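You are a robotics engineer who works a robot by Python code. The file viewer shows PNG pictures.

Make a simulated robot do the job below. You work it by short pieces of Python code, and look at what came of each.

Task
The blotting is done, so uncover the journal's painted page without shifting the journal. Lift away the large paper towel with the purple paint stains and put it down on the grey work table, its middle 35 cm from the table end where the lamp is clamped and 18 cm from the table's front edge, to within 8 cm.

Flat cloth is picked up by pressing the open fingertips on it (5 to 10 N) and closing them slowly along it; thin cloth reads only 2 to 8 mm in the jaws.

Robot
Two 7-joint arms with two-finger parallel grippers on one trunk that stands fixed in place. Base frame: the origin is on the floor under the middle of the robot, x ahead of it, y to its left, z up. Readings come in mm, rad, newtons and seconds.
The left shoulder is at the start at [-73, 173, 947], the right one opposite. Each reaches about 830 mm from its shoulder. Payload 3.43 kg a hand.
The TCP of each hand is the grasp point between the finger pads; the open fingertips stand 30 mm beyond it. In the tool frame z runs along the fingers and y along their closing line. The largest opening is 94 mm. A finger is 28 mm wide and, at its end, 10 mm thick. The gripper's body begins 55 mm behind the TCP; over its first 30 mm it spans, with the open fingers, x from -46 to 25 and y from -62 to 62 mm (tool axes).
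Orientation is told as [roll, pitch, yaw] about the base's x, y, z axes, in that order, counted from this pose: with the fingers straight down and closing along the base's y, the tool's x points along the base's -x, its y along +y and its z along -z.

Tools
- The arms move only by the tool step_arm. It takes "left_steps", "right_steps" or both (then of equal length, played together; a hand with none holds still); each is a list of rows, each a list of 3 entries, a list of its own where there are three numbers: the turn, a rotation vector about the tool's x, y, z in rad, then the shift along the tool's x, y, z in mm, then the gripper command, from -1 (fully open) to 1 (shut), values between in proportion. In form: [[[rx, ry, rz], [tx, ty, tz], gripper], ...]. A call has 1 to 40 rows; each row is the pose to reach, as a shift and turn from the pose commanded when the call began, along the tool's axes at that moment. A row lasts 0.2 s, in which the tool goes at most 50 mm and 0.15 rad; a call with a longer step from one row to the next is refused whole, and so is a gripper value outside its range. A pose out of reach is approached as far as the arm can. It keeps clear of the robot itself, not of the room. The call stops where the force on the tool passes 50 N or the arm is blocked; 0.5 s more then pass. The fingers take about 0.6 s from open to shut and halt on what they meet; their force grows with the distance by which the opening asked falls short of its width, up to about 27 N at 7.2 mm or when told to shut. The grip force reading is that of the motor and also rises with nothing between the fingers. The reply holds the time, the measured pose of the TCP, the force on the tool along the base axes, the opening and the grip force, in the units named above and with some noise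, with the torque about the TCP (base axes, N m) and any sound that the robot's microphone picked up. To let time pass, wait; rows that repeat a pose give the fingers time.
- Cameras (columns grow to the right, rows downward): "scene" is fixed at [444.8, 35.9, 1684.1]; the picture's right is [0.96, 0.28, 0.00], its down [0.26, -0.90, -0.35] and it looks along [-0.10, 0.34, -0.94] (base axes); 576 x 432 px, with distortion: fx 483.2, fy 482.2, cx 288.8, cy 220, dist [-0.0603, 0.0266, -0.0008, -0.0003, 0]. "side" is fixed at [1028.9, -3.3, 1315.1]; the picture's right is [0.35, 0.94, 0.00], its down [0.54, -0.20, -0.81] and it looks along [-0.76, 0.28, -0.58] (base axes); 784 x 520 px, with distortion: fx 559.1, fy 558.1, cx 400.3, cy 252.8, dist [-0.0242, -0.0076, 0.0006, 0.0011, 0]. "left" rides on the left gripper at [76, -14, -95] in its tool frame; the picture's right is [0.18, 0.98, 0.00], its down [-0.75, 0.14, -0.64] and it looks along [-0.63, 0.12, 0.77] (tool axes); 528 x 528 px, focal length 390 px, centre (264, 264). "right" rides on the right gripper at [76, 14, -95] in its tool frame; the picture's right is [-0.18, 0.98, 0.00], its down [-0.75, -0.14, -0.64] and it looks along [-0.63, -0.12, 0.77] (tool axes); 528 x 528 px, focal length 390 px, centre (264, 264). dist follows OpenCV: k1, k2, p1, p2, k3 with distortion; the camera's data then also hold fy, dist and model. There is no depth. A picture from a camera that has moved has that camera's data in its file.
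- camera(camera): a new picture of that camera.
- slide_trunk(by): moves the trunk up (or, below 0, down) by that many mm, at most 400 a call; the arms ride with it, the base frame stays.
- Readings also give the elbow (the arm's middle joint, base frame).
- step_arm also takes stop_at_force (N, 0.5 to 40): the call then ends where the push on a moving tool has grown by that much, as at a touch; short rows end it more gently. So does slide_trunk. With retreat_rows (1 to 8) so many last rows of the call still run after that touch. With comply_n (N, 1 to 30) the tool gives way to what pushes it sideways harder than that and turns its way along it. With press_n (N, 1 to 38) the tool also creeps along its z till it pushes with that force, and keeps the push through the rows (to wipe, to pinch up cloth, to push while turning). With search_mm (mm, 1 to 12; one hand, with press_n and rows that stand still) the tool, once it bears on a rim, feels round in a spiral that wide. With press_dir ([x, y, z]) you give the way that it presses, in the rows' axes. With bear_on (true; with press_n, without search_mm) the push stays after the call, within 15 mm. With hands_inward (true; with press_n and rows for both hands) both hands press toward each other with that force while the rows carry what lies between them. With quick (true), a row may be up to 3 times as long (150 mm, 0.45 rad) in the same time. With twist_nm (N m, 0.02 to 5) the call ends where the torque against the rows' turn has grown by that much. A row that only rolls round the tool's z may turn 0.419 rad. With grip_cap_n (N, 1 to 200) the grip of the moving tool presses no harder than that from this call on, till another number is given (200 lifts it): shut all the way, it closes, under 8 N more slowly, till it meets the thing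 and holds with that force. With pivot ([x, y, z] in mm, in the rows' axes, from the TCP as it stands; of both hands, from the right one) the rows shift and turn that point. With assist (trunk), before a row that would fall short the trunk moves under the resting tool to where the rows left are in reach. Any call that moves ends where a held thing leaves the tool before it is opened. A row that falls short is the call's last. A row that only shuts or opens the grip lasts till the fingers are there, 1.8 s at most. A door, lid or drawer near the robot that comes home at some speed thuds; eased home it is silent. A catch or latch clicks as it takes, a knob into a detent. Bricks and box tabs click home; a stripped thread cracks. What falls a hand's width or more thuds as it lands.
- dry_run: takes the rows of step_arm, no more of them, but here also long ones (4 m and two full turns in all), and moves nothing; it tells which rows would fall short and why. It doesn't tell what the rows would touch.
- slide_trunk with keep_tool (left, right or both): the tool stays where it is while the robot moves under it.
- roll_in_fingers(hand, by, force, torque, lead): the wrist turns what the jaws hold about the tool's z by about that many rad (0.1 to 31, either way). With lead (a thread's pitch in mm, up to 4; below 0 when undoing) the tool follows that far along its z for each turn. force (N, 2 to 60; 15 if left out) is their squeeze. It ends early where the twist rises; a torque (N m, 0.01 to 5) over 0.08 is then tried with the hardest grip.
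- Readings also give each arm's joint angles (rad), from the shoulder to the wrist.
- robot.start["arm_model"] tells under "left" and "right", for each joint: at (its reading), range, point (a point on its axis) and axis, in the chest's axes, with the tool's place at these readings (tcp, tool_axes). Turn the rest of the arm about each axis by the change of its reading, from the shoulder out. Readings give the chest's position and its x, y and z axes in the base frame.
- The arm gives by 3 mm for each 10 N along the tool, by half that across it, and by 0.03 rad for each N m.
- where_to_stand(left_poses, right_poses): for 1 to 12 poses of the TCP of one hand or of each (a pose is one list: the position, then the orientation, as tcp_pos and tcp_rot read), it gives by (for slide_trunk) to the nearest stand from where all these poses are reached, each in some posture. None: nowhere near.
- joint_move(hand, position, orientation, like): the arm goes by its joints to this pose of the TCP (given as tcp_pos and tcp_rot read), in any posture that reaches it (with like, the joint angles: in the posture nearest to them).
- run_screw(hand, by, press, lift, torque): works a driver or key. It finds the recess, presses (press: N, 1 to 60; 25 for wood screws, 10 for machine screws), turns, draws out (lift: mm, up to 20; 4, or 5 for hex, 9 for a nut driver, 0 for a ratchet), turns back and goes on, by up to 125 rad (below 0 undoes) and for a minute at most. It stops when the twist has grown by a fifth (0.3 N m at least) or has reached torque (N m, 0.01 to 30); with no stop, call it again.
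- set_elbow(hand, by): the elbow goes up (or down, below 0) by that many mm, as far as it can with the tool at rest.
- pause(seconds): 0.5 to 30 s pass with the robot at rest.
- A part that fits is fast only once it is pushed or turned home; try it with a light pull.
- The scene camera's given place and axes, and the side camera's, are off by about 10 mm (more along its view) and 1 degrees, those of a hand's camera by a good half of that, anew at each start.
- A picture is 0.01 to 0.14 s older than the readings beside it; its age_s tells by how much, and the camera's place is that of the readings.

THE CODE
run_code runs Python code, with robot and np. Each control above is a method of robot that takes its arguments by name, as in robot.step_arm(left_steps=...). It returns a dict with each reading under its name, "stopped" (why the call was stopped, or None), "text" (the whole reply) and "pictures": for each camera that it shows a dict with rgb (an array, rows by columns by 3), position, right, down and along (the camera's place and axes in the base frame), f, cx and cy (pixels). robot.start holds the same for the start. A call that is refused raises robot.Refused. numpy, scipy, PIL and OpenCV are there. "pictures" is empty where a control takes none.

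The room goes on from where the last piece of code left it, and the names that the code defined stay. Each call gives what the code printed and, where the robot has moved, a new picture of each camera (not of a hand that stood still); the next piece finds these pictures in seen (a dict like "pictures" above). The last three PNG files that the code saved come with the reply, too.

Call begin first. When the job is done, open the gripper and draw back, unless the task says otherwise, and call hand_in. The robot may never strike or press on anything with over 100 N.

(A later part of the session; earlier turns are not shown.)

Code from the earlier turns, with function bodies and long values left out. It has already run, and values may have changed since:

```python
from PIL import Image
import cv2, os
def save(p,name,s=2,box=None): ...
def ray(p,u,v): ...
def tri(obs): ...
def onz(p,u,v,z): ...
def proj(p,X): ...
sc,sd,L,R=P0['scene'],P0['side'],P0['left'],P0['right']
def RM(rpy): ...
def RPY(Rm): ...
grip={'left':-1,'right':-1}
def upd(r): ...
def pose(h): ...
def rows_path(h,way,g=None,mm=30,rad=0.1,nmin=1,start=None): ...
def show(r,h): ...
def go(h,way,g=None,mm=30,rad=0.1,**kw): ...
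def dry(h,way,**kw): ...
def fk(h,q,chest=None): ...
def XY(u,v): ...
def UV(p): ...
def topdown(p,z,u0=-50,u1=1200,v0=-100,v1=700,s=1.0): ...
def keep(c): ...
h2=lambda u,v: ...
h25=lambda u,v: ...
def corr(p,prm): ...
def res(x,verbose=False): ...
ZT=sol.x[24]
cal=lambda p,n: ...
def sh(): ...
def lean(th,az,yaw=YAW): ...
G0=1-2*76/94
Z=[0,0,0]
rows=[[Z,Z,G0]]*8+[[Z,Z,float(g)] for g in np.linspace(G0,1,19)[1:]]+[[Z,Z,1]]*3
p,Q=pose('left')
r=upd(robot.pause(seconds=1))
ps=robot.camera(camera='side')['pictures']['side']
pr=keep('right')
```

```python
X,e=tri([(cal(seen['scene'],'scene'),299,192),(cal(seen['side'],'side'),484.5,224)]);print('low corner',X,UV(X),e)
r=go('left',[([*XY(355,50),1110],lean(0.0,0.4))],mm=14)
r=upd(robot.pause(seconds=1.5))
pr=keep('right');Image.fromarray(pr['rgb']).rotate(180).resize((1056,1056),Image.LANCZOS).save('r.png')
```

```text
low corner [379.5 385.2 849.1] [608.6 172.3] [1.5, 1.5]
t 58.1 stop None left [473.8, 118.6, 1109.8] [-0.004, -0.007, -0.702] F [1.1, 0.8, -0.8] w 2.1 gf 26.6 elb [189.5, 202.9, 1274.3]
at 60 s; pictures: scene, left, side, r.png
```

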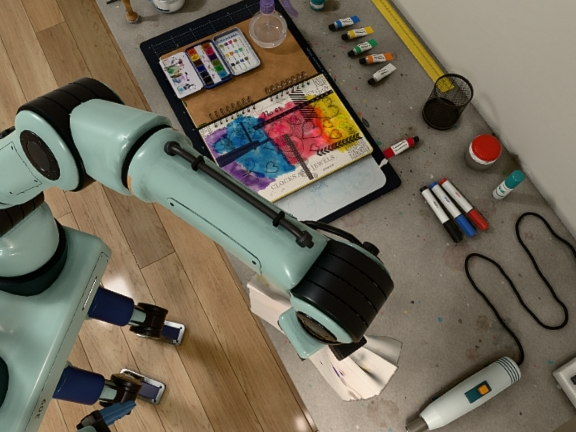

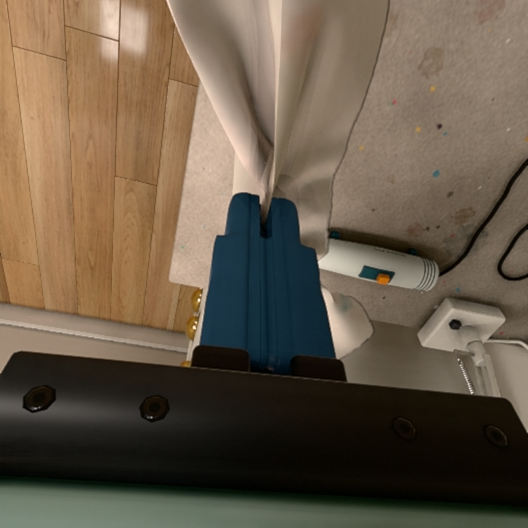

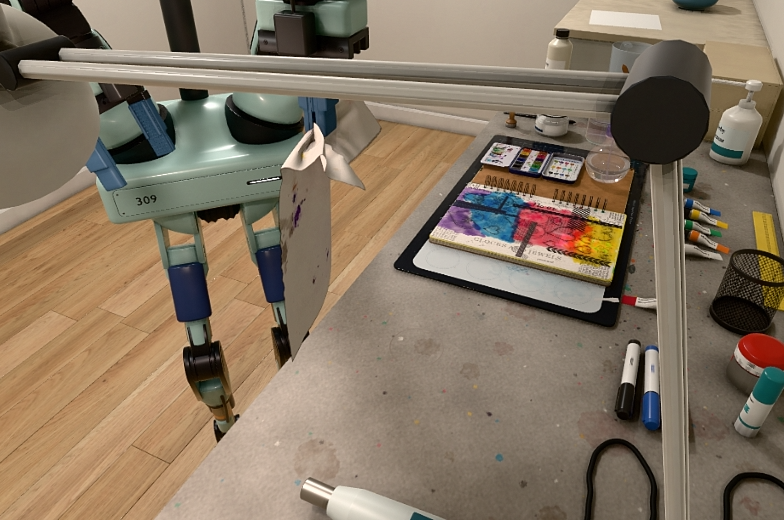

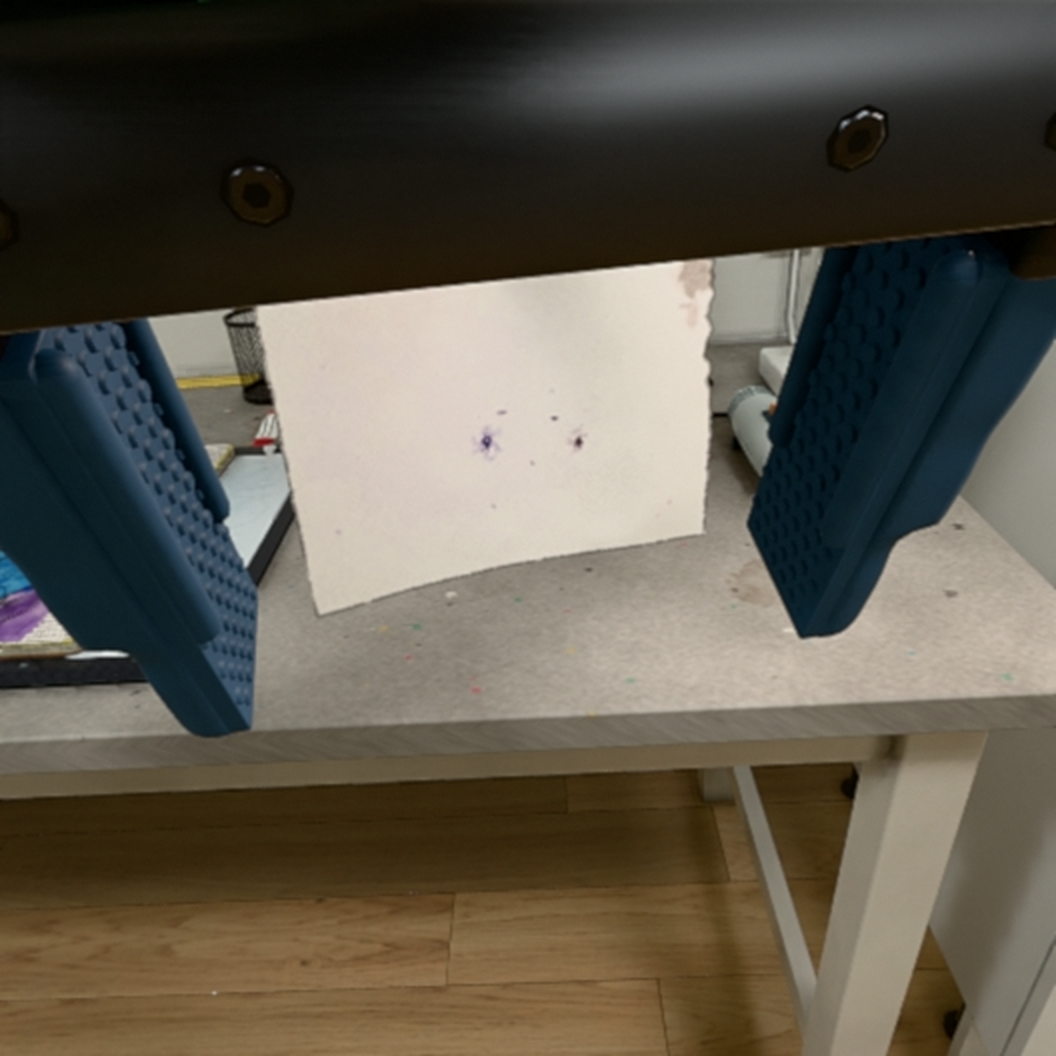

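```python
prc=cal(pr,'right');sdc=cal(seen['side'],'side')
for a,b in (((176,261),(292,360)),((367.5,220.5),(330,280))):
    X,e=tri([(prc,*a),(sdc,*b)]);print(X,UV(X),e)
YW=-0.76
W1=[([*XY(355,35),1032],lean(0.1,0.5,YW)),([*XY(355,60),1015],lean(0.15,0.5,YW)),([*XY(355,100),990],lean(0.25,0.5,YW)),([*XY(355,150),945],lean(0.38,0.5,YW))]
W2=[([*XY(355,200),890],lean(0.48,0.5,YW)),([*XY(355,235),840],lean(0.55,0.5,YW)),([*XY(355,255),805],lean(0.55,0.5,YW))]
dry('left',W1+W2,mm=30)
```

```text
[555.1  46.5 842.6] [244.9  57. ] [0.7, 0.7]
[375.6 147.4 823.2] [443.2   1.4] [20.1, 20.1]
every row is in reach
at 60 s; pictures: scene, side
```

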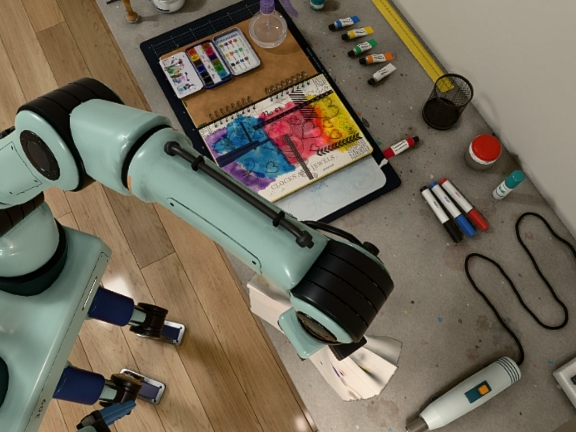

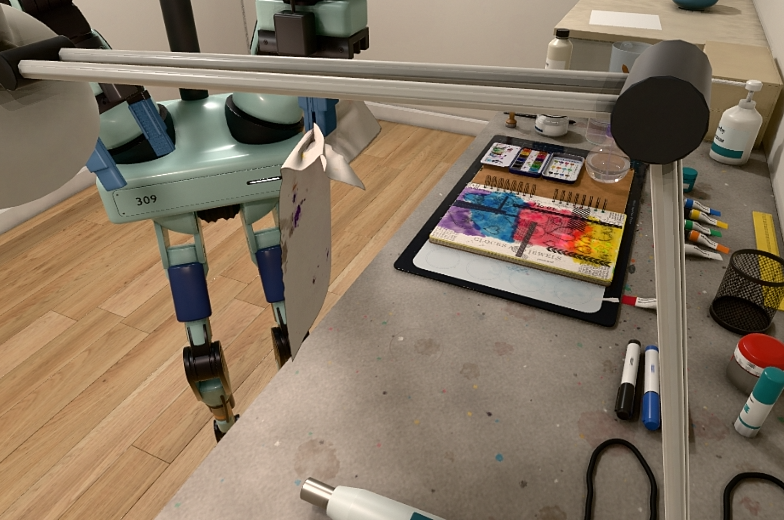

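```python
print([UV(onz(prc,367.5,220.5,z)) for z in (835,843,850)])
W1=[([*XY(355,45),1032],lean(0.05,0.5,YW)),([*XY(355,68),1012],lean(0.12,0.5,YW)),([*XY(355,105),985],lean(0.22,0.5,YW))]
r=go('left',W1,mm=8)
pr=keep('right');Image.fromarray(pr['rgb']).rotate(180).resize((1056,1056),Image.LANCZOS).save('r.png')
```

```text
[array([458.6,   7.1]), array([454.4,  -4. ]), array([450.8, -13.6])]
t 64.4 stop None left [513.1, 157.7, 986.0] [0.208, -0.064, -0.769] F [-0.1, 0.4, -0.2] w 2.1 gf 26.4 elb [195.7, 221.4, 1266.9]
at 65 s; pictures: scene, left, side, r.png
```

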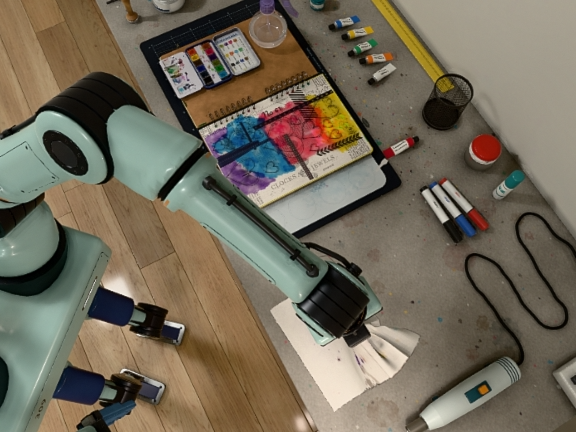

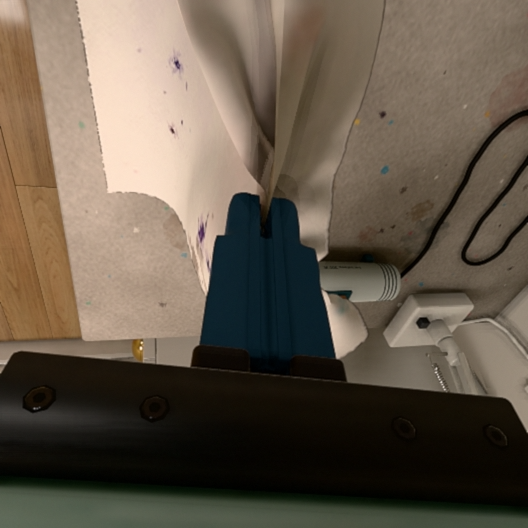

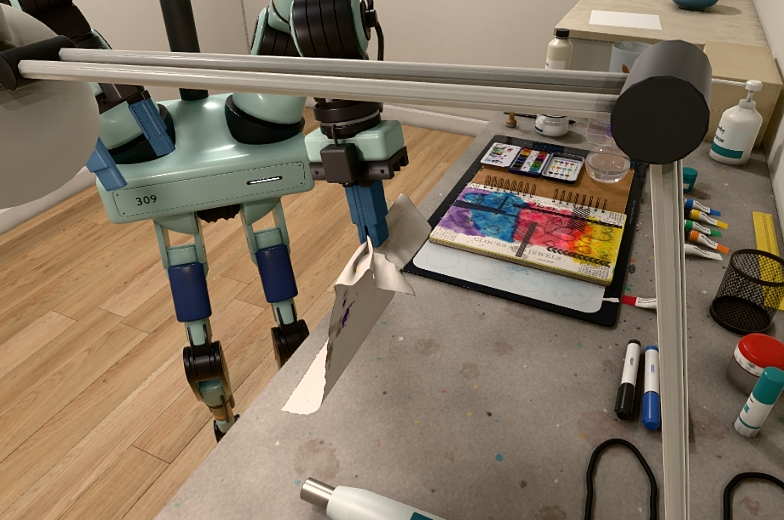

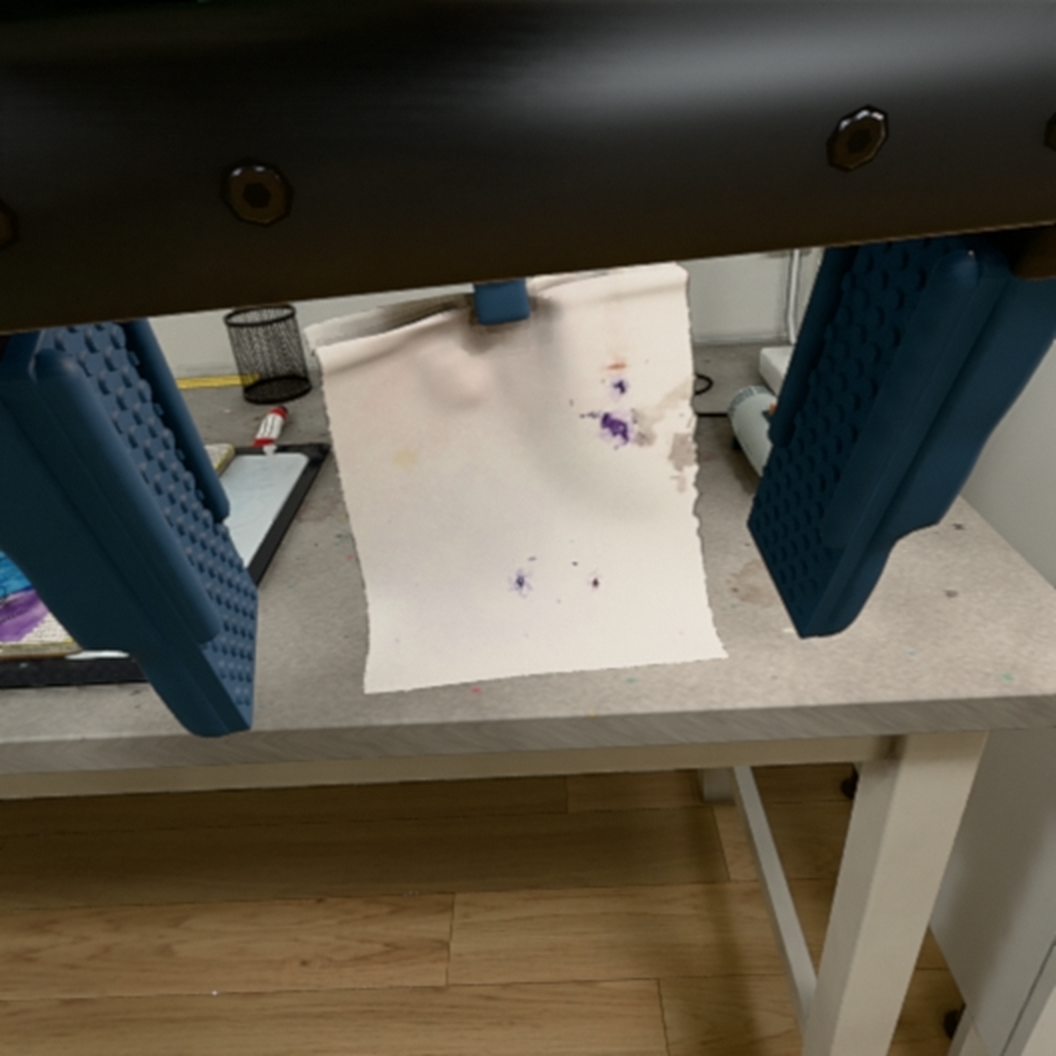

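```python
prc=cal(pr,'right');print([UV(onz(prc,528-a/2,528-b/2,ZT+1)) for a,b in((364,693),(727,657))])
W2=[([*XY(355,150),935],lean(0.35,0.55,YW)),([*XY(355,200),875],lean(0.45,0.55,YW)),([*XY(355,240),825],lean(0.48,0.55,YW))]
r=go('left',W2,mm=8)
pr=keep('right');Image.fromarray(pr['rgb']).rotate(180).resize((1056,1056),Image.LANCZOS).save('r.png')
ps=robot.camera(camera='side')['pictures']['side'];save(ps,'a.png',3,(240,200,680,500))
```

```text
[array([450.9,  25.5]), array([230.2,  43.1])]
t 70.7 stop None left [605.1, 254.5, 825.1] [0.47, -0.12, -0.786] F [0.8, -0.5, -0.1] w 2.1 gf 26.2 elb [265.8, 220.1, 1157.1]
at 71 s; pictures: scene, left, side, r.png, a.png
```

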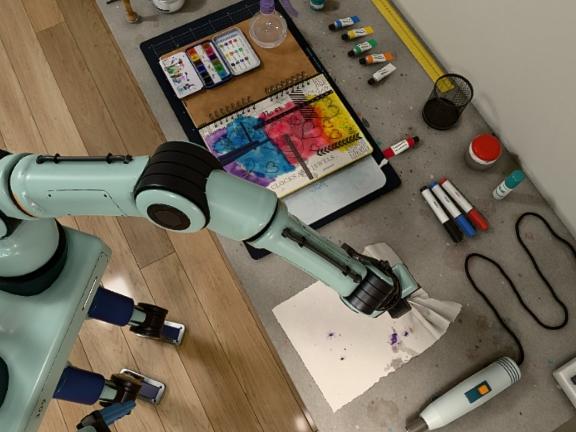

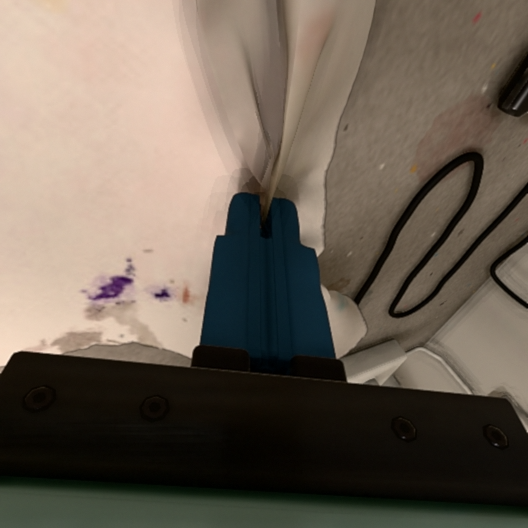

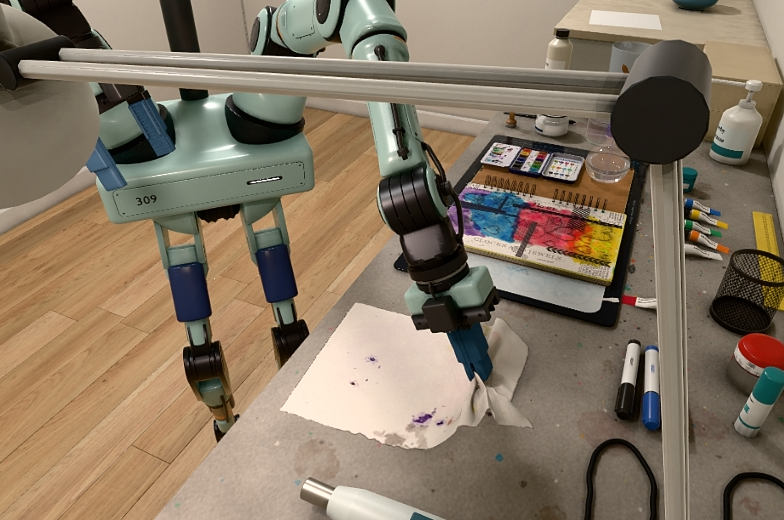

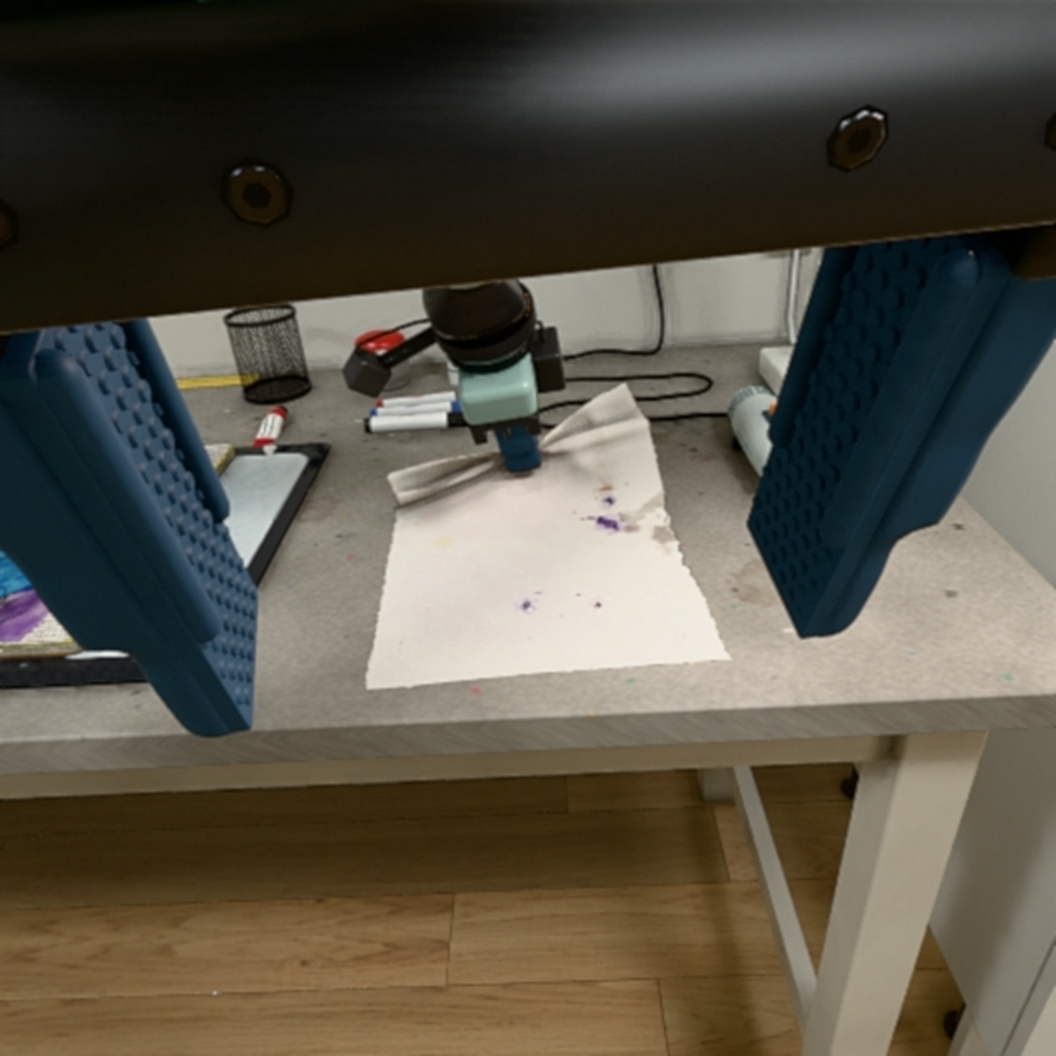

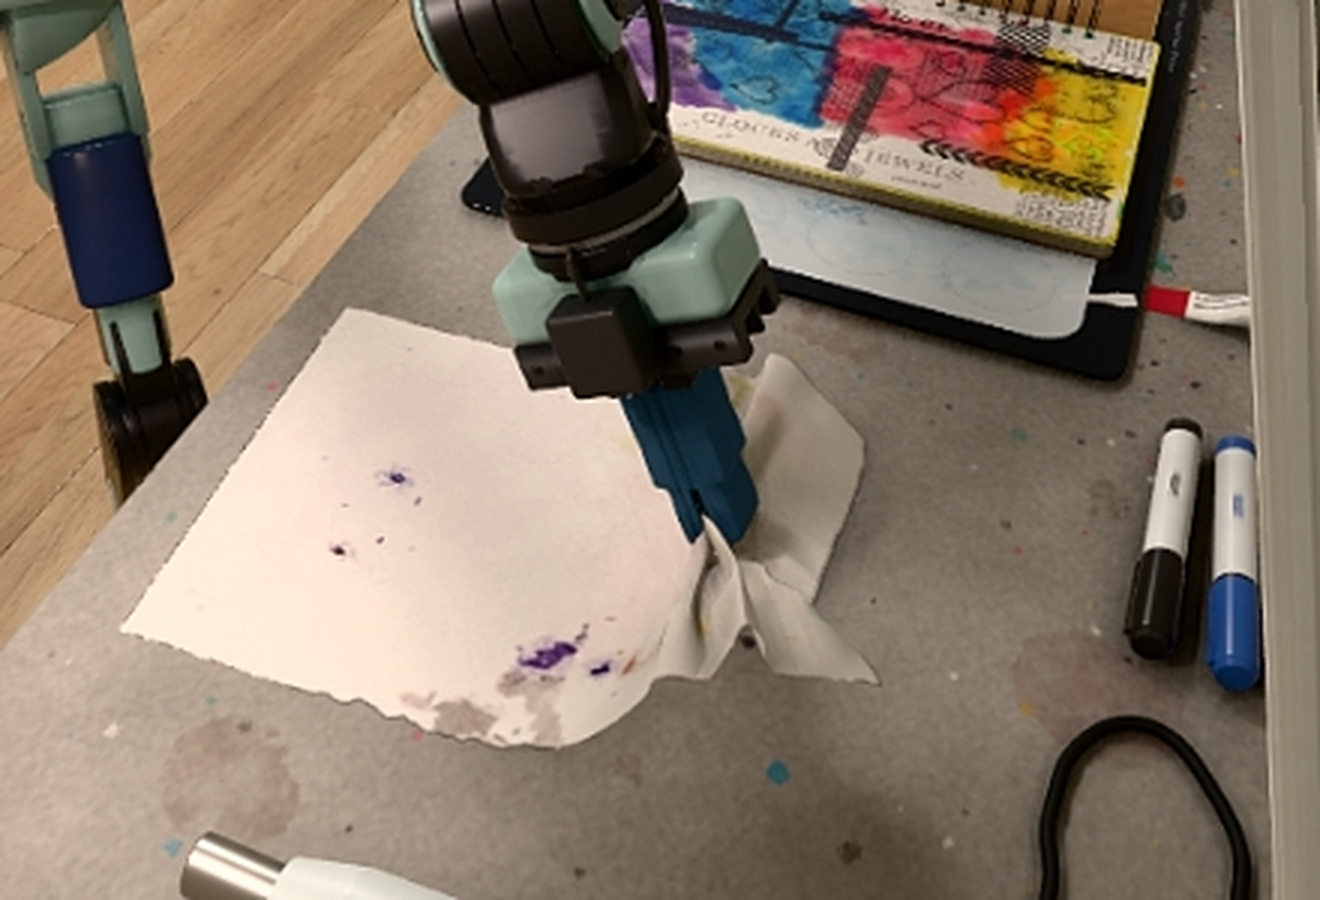

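```python
r=go('left',[([*XY(355,252),797],lean(0.46,0.55,YW))],mm=3,stop_at_force=3)
p,Q=pose('left')
rows=[]
for i,w in enumerate(np.linspace(6,46,9)):
    rows.append([Z,(Q.T@np.array([0,0,w/2*0.44])).tolist(),float(1-2*w/94)])
rows+=[rows[-1]]*3
r=upd(robot.step_arm(left_steps=rows));grip['left']=rows[-1][2];show(r,'left')
ps=robot.camera(camera='side')['pictures']['side'];save(ps,'a.png',3,(240,200,680,500))
p,Q=pose('left')
r=go('left',[(p-Q[:,2]*40+[0,0,10],None),(p-Q[:,2]*90+[0,0,30],None)],mm=8)
ps=robot.camera(camera='side')['pictures']['side'];save(ps,'b.png',3,(240,200,680,500))
```

```text
t 73.6 stop None left [615.5, 262.9, 796.1] [0.445, -0.115, -0.79] F [0.4, -0.6, -0.2] w 2.1 gf 27.0 elb [280.3, 227.2, 1122.7]
t 76.2 stop None left [616.4, 263.1, 806.7] [0.447, -0.113, -0.79] F [-0.2, 0.0, 0.4] w 46.0 gf 0.0 elb [271.3, 226.6, 1127.8]
t 79.9 stop None left [580.3, 242.6, 916.3] [0.447, -0.113, -0.79] F [0.1, 1.2, 0.4] w 46.0 gf 0.1 elb [230.0, 229.2, 1225.0]
at 80 s; pictures: scene, left, side, a.png, b.png
```

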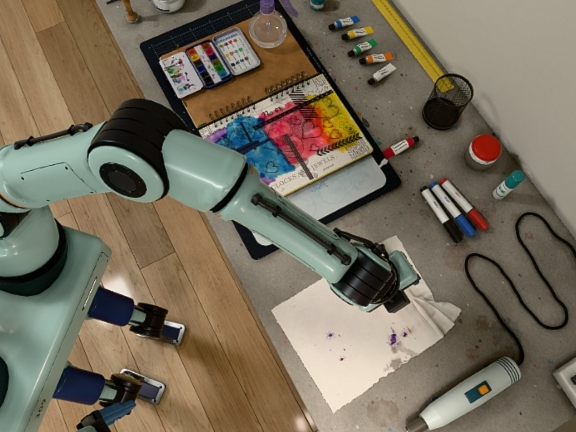

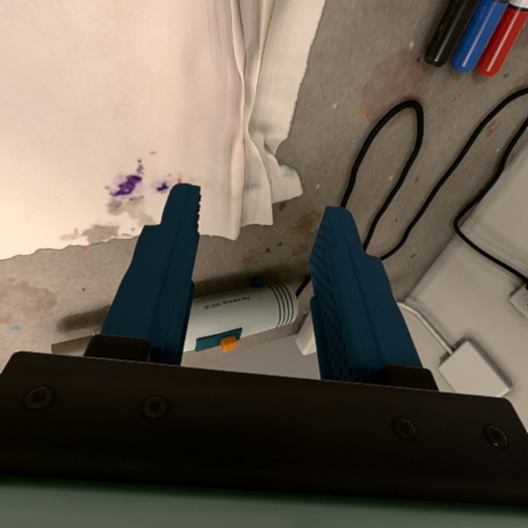

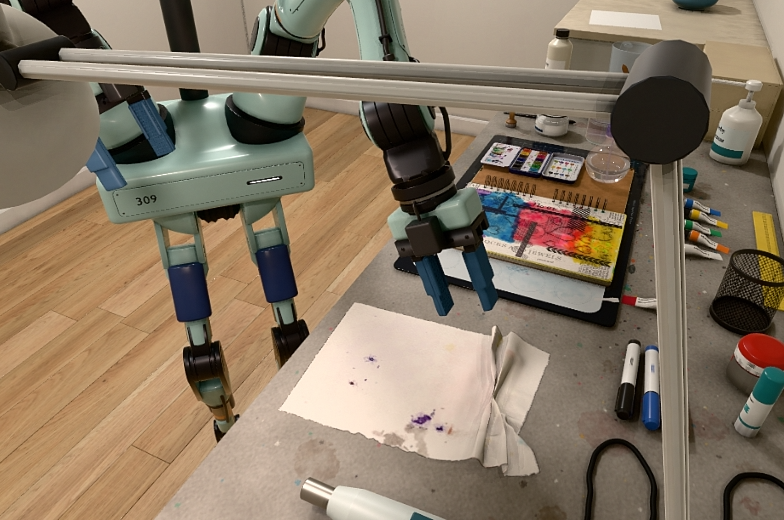

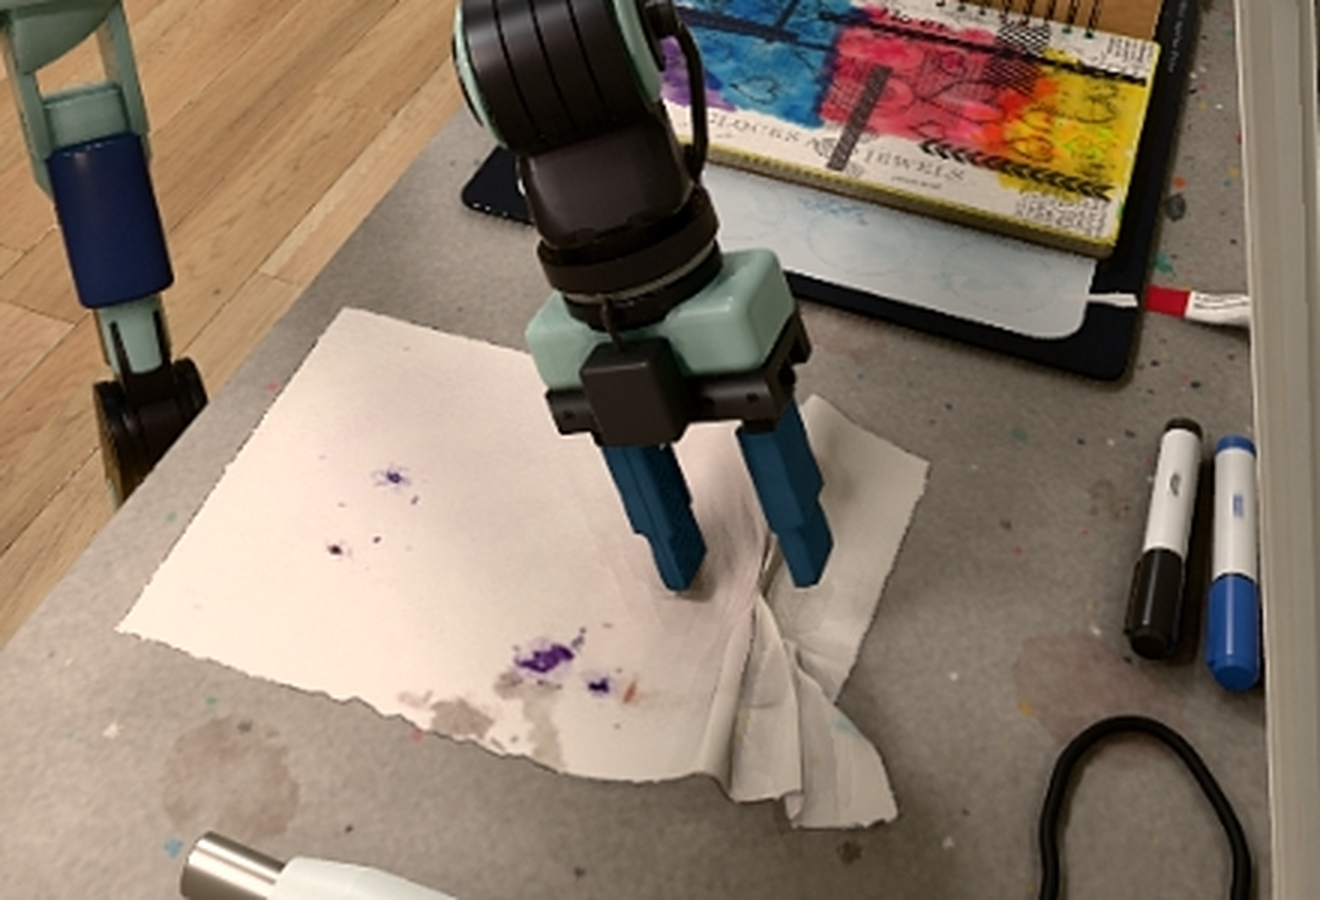

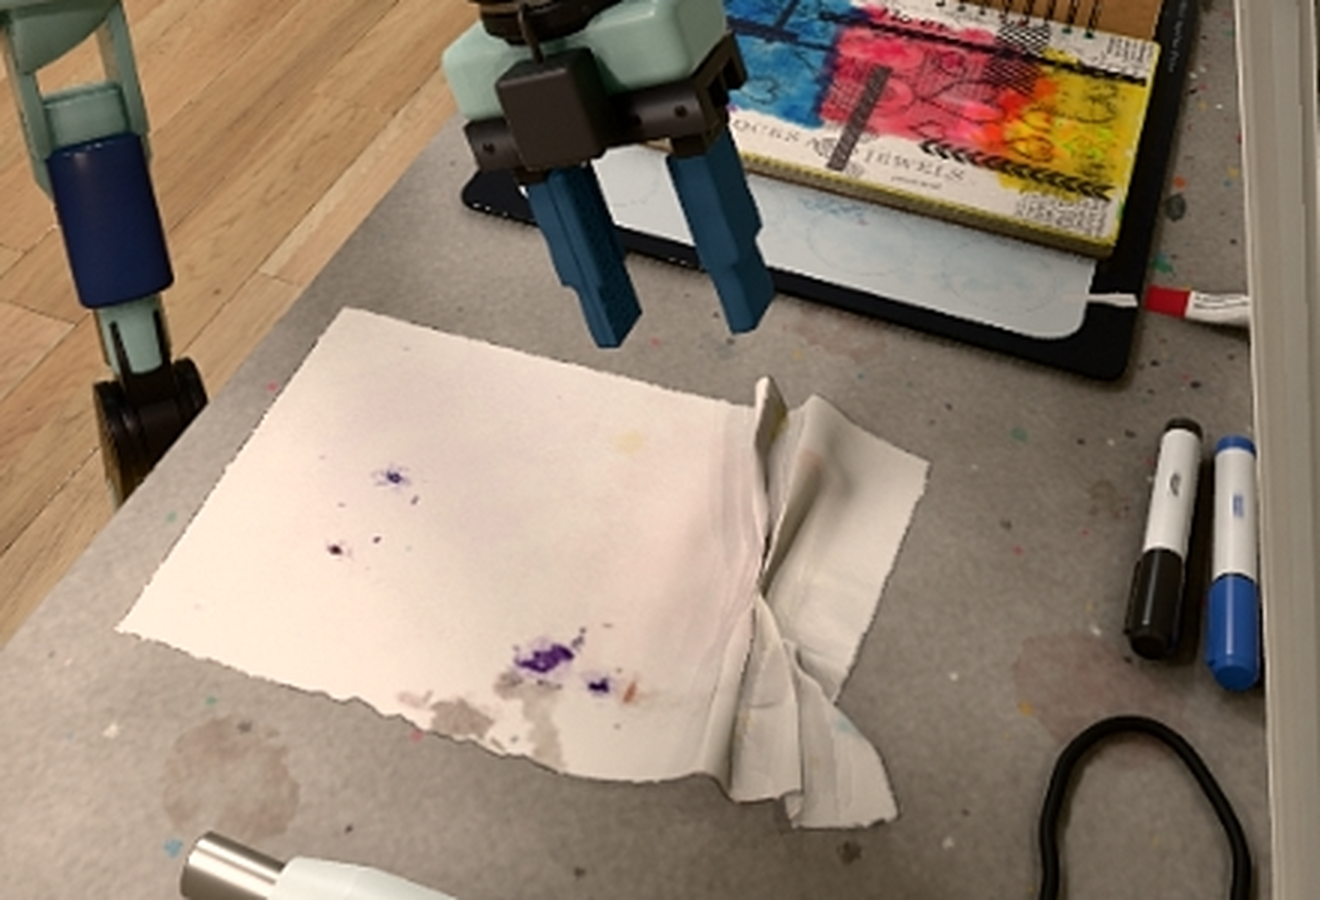

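```python
r=go('left',[([440,210,1010],lean(0.2,0.55,YW)),([230,300,1050],[0,0,-0.3])],g=-1,mm=25)
r=upd(robot.pause(seconds=2))
s2=robot.camera(camera='scene')['pictures']['scene'];d2=robot.camera(camera='side')['pictures']['side'];pr=keep('right')
td=topdown(cal(s2,'scene'),ZT+2);Image.fromarray(td).save('td_scene.png')
sdc=cal(d2,'side')
cs=[UV(onz(sdc,240+a/3,200+b/3,ZT+2)) for a,b in((117,629),(346,308),(930,465),(897,820))];print(cs,np.mean(cs,0))
prc=cal(pr,'right');print('table end',[UV(onz(prc,528-a/2,528-b/2,ZT)) for a,b in((965,500),(1054,590))],'front',[UV(onz(prc,528-a/2,528-b/2,ZT)) for a,b in((300,730),(1000,697))])
a=np.array(Image.fromarray(sd['rgb']).crop((380,100,780,440)).resize((800,680),Image.LANCZOS));b=np.array(Image.fromarray(d2['rgb']).crop((380,100,780,440)).resize((800,680),Image.LANCZOS))
Image.fromarray(np.hstack([a,b])).save('a.png')
df=np.abs(sd['rgb'].astype(int)-d2['rgb'].astype(int)).max(2).clip(0,85)*3
Image.fromarray(df.astype('u1')).resize((1176,780)).save('b.png')
g=lambda im,bx:cv2.cvtColor(np.ascontiguousarray(im[bx[1]:bx[3],bx[0]:bx[2]]),cv2.COLOR_RGB2GRAY).astype('f4')
print('journal cover shift px',cv2.phaseCorrelate(g(sd['rgb'],(475,140,635,190)),g(d2['rgb'],(475,140,635,190))))
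```

```text
t 83.8 stop None left [232.4, 299.1, 1050.4] [0.005, -0.004, -0.303] F [-0.3, 0.6, 1.1] w 93.8 gf 0.0 elb [-53.3, 285.7, 1347.8]
[array([227.3,  38.5]), array([445.7,  28.1]), array([458.1, 321.7]), array([272.6, 349.5])] [350.925 184.45 ]
table end [array([  1.3, 222.9]), array([ 3.3, 96.6])] front [array([483. ,  -2.1]), array([88.2, -0.6])]
journal cover shift px ((0.01099932085975297, -0.014512083559989009), 0.9475725603103637)
at 86 s; pictures: scene, left, side, td_scene.png, a.png, b.png
```

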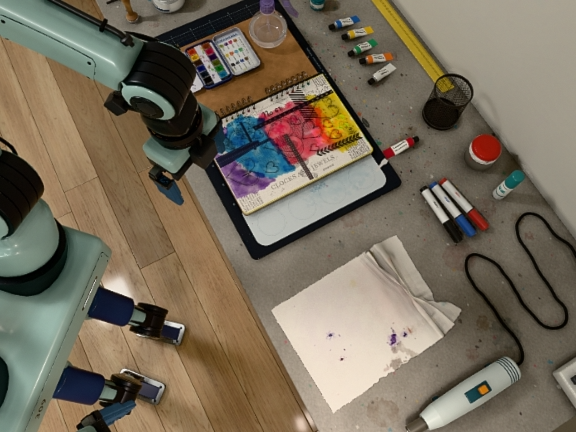

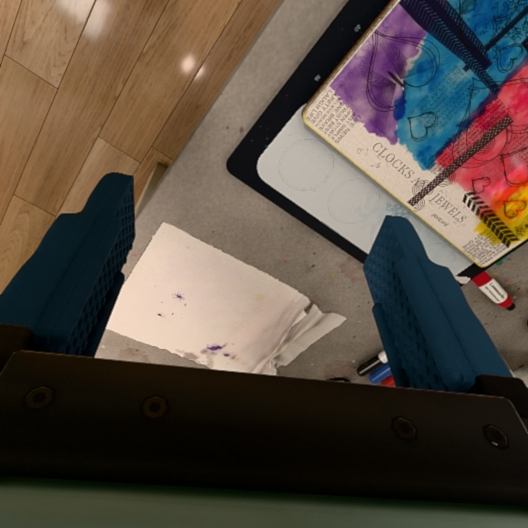

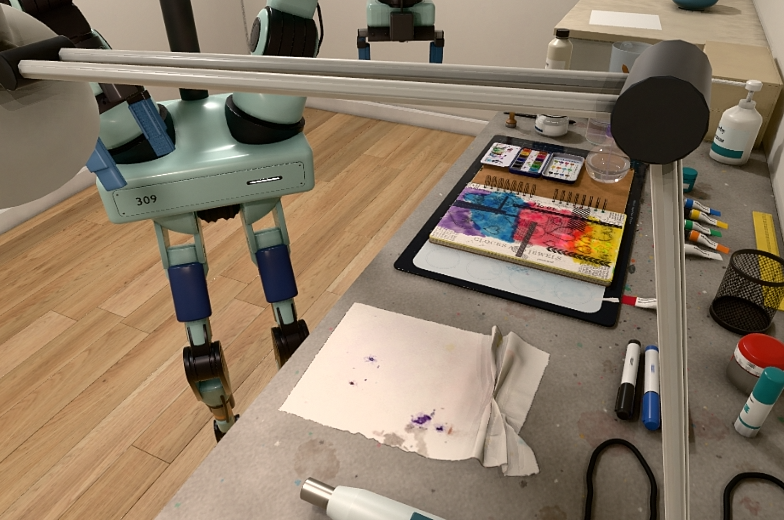

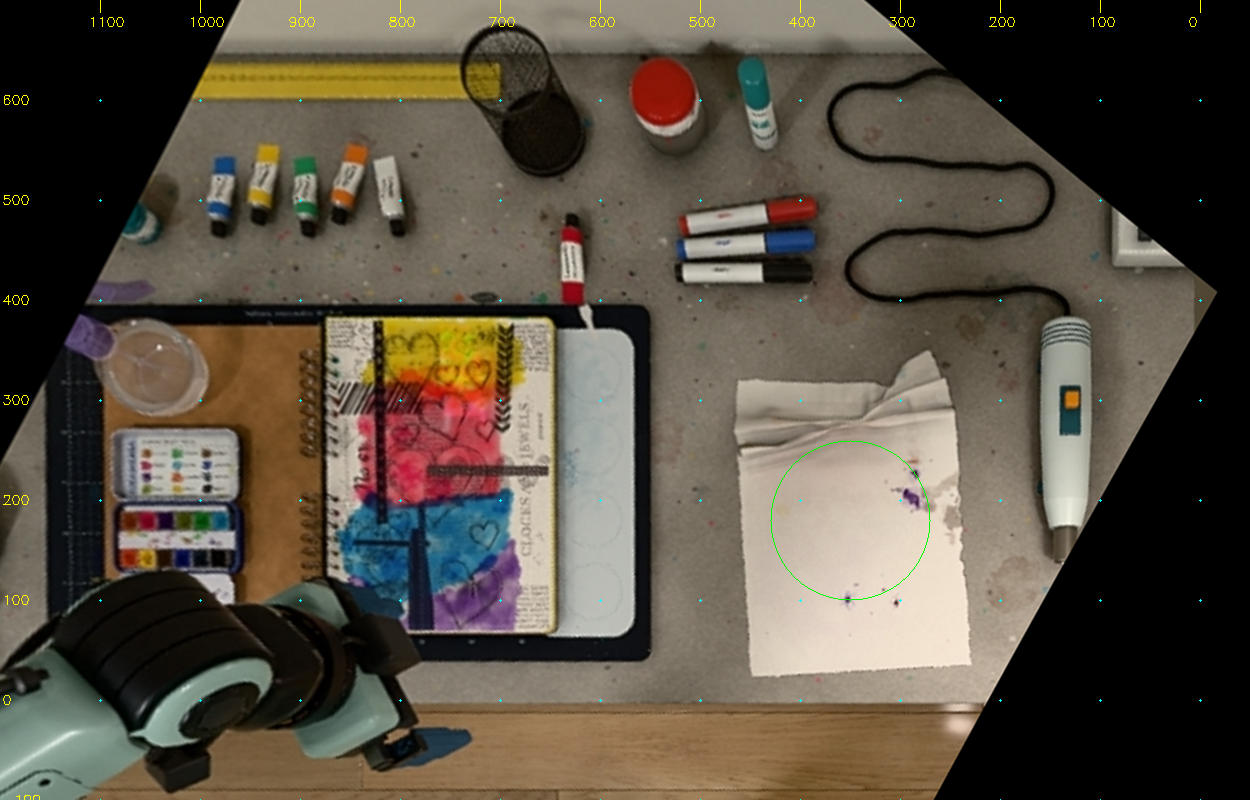

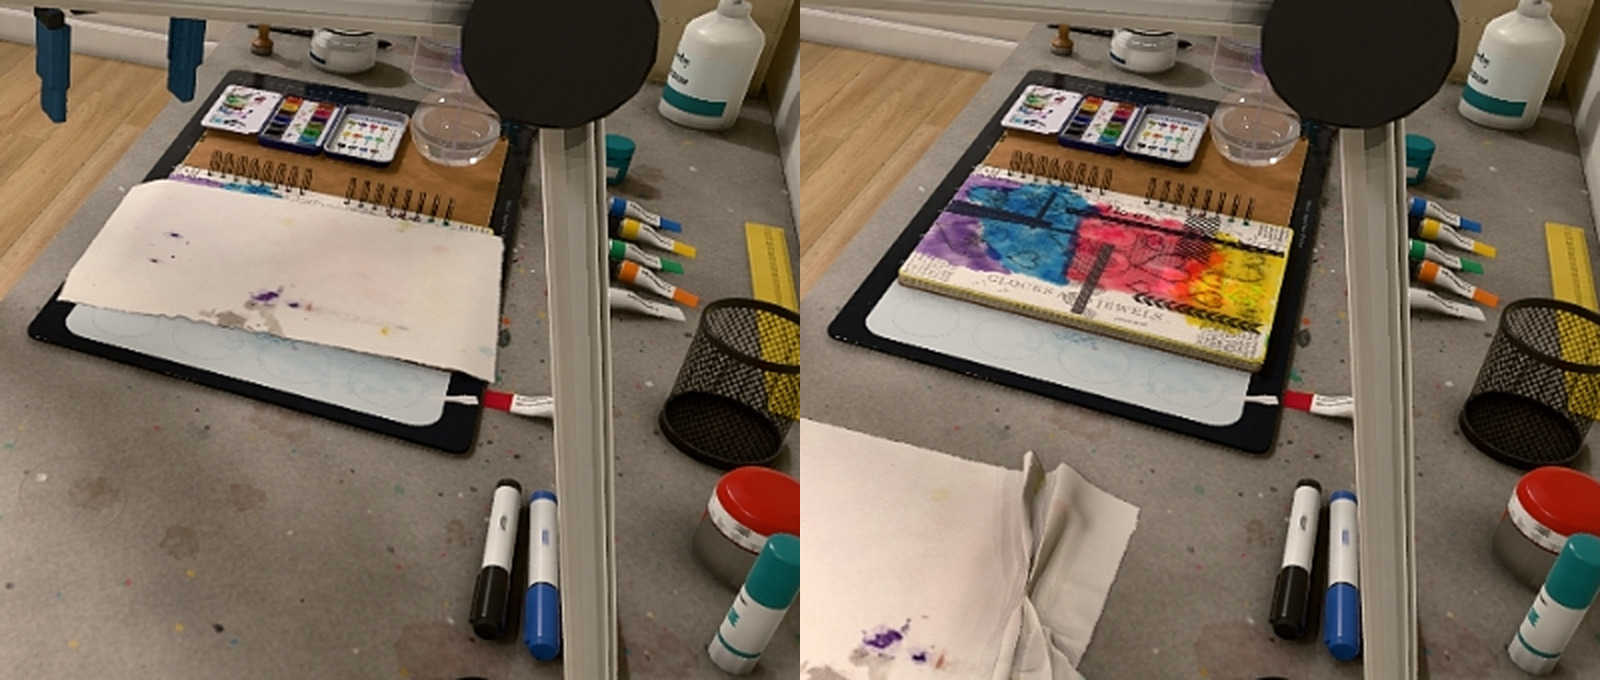

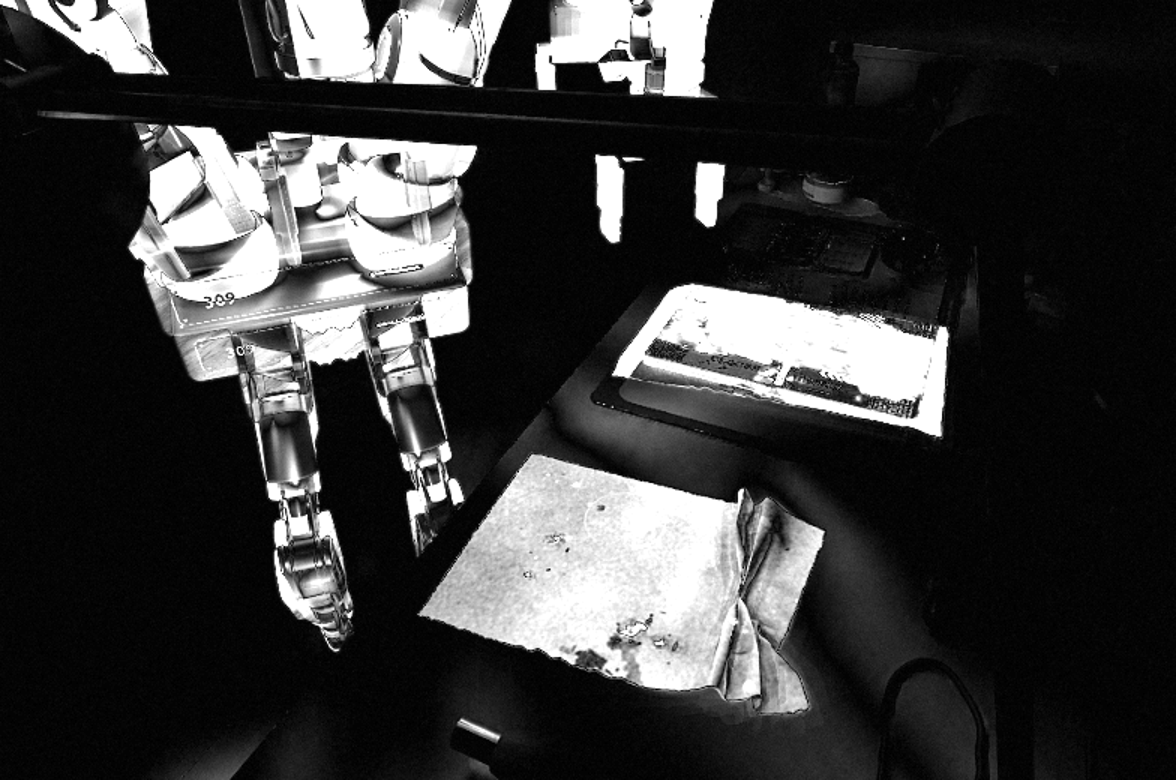

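Request:
hand_in()

```text
Handed in.
```

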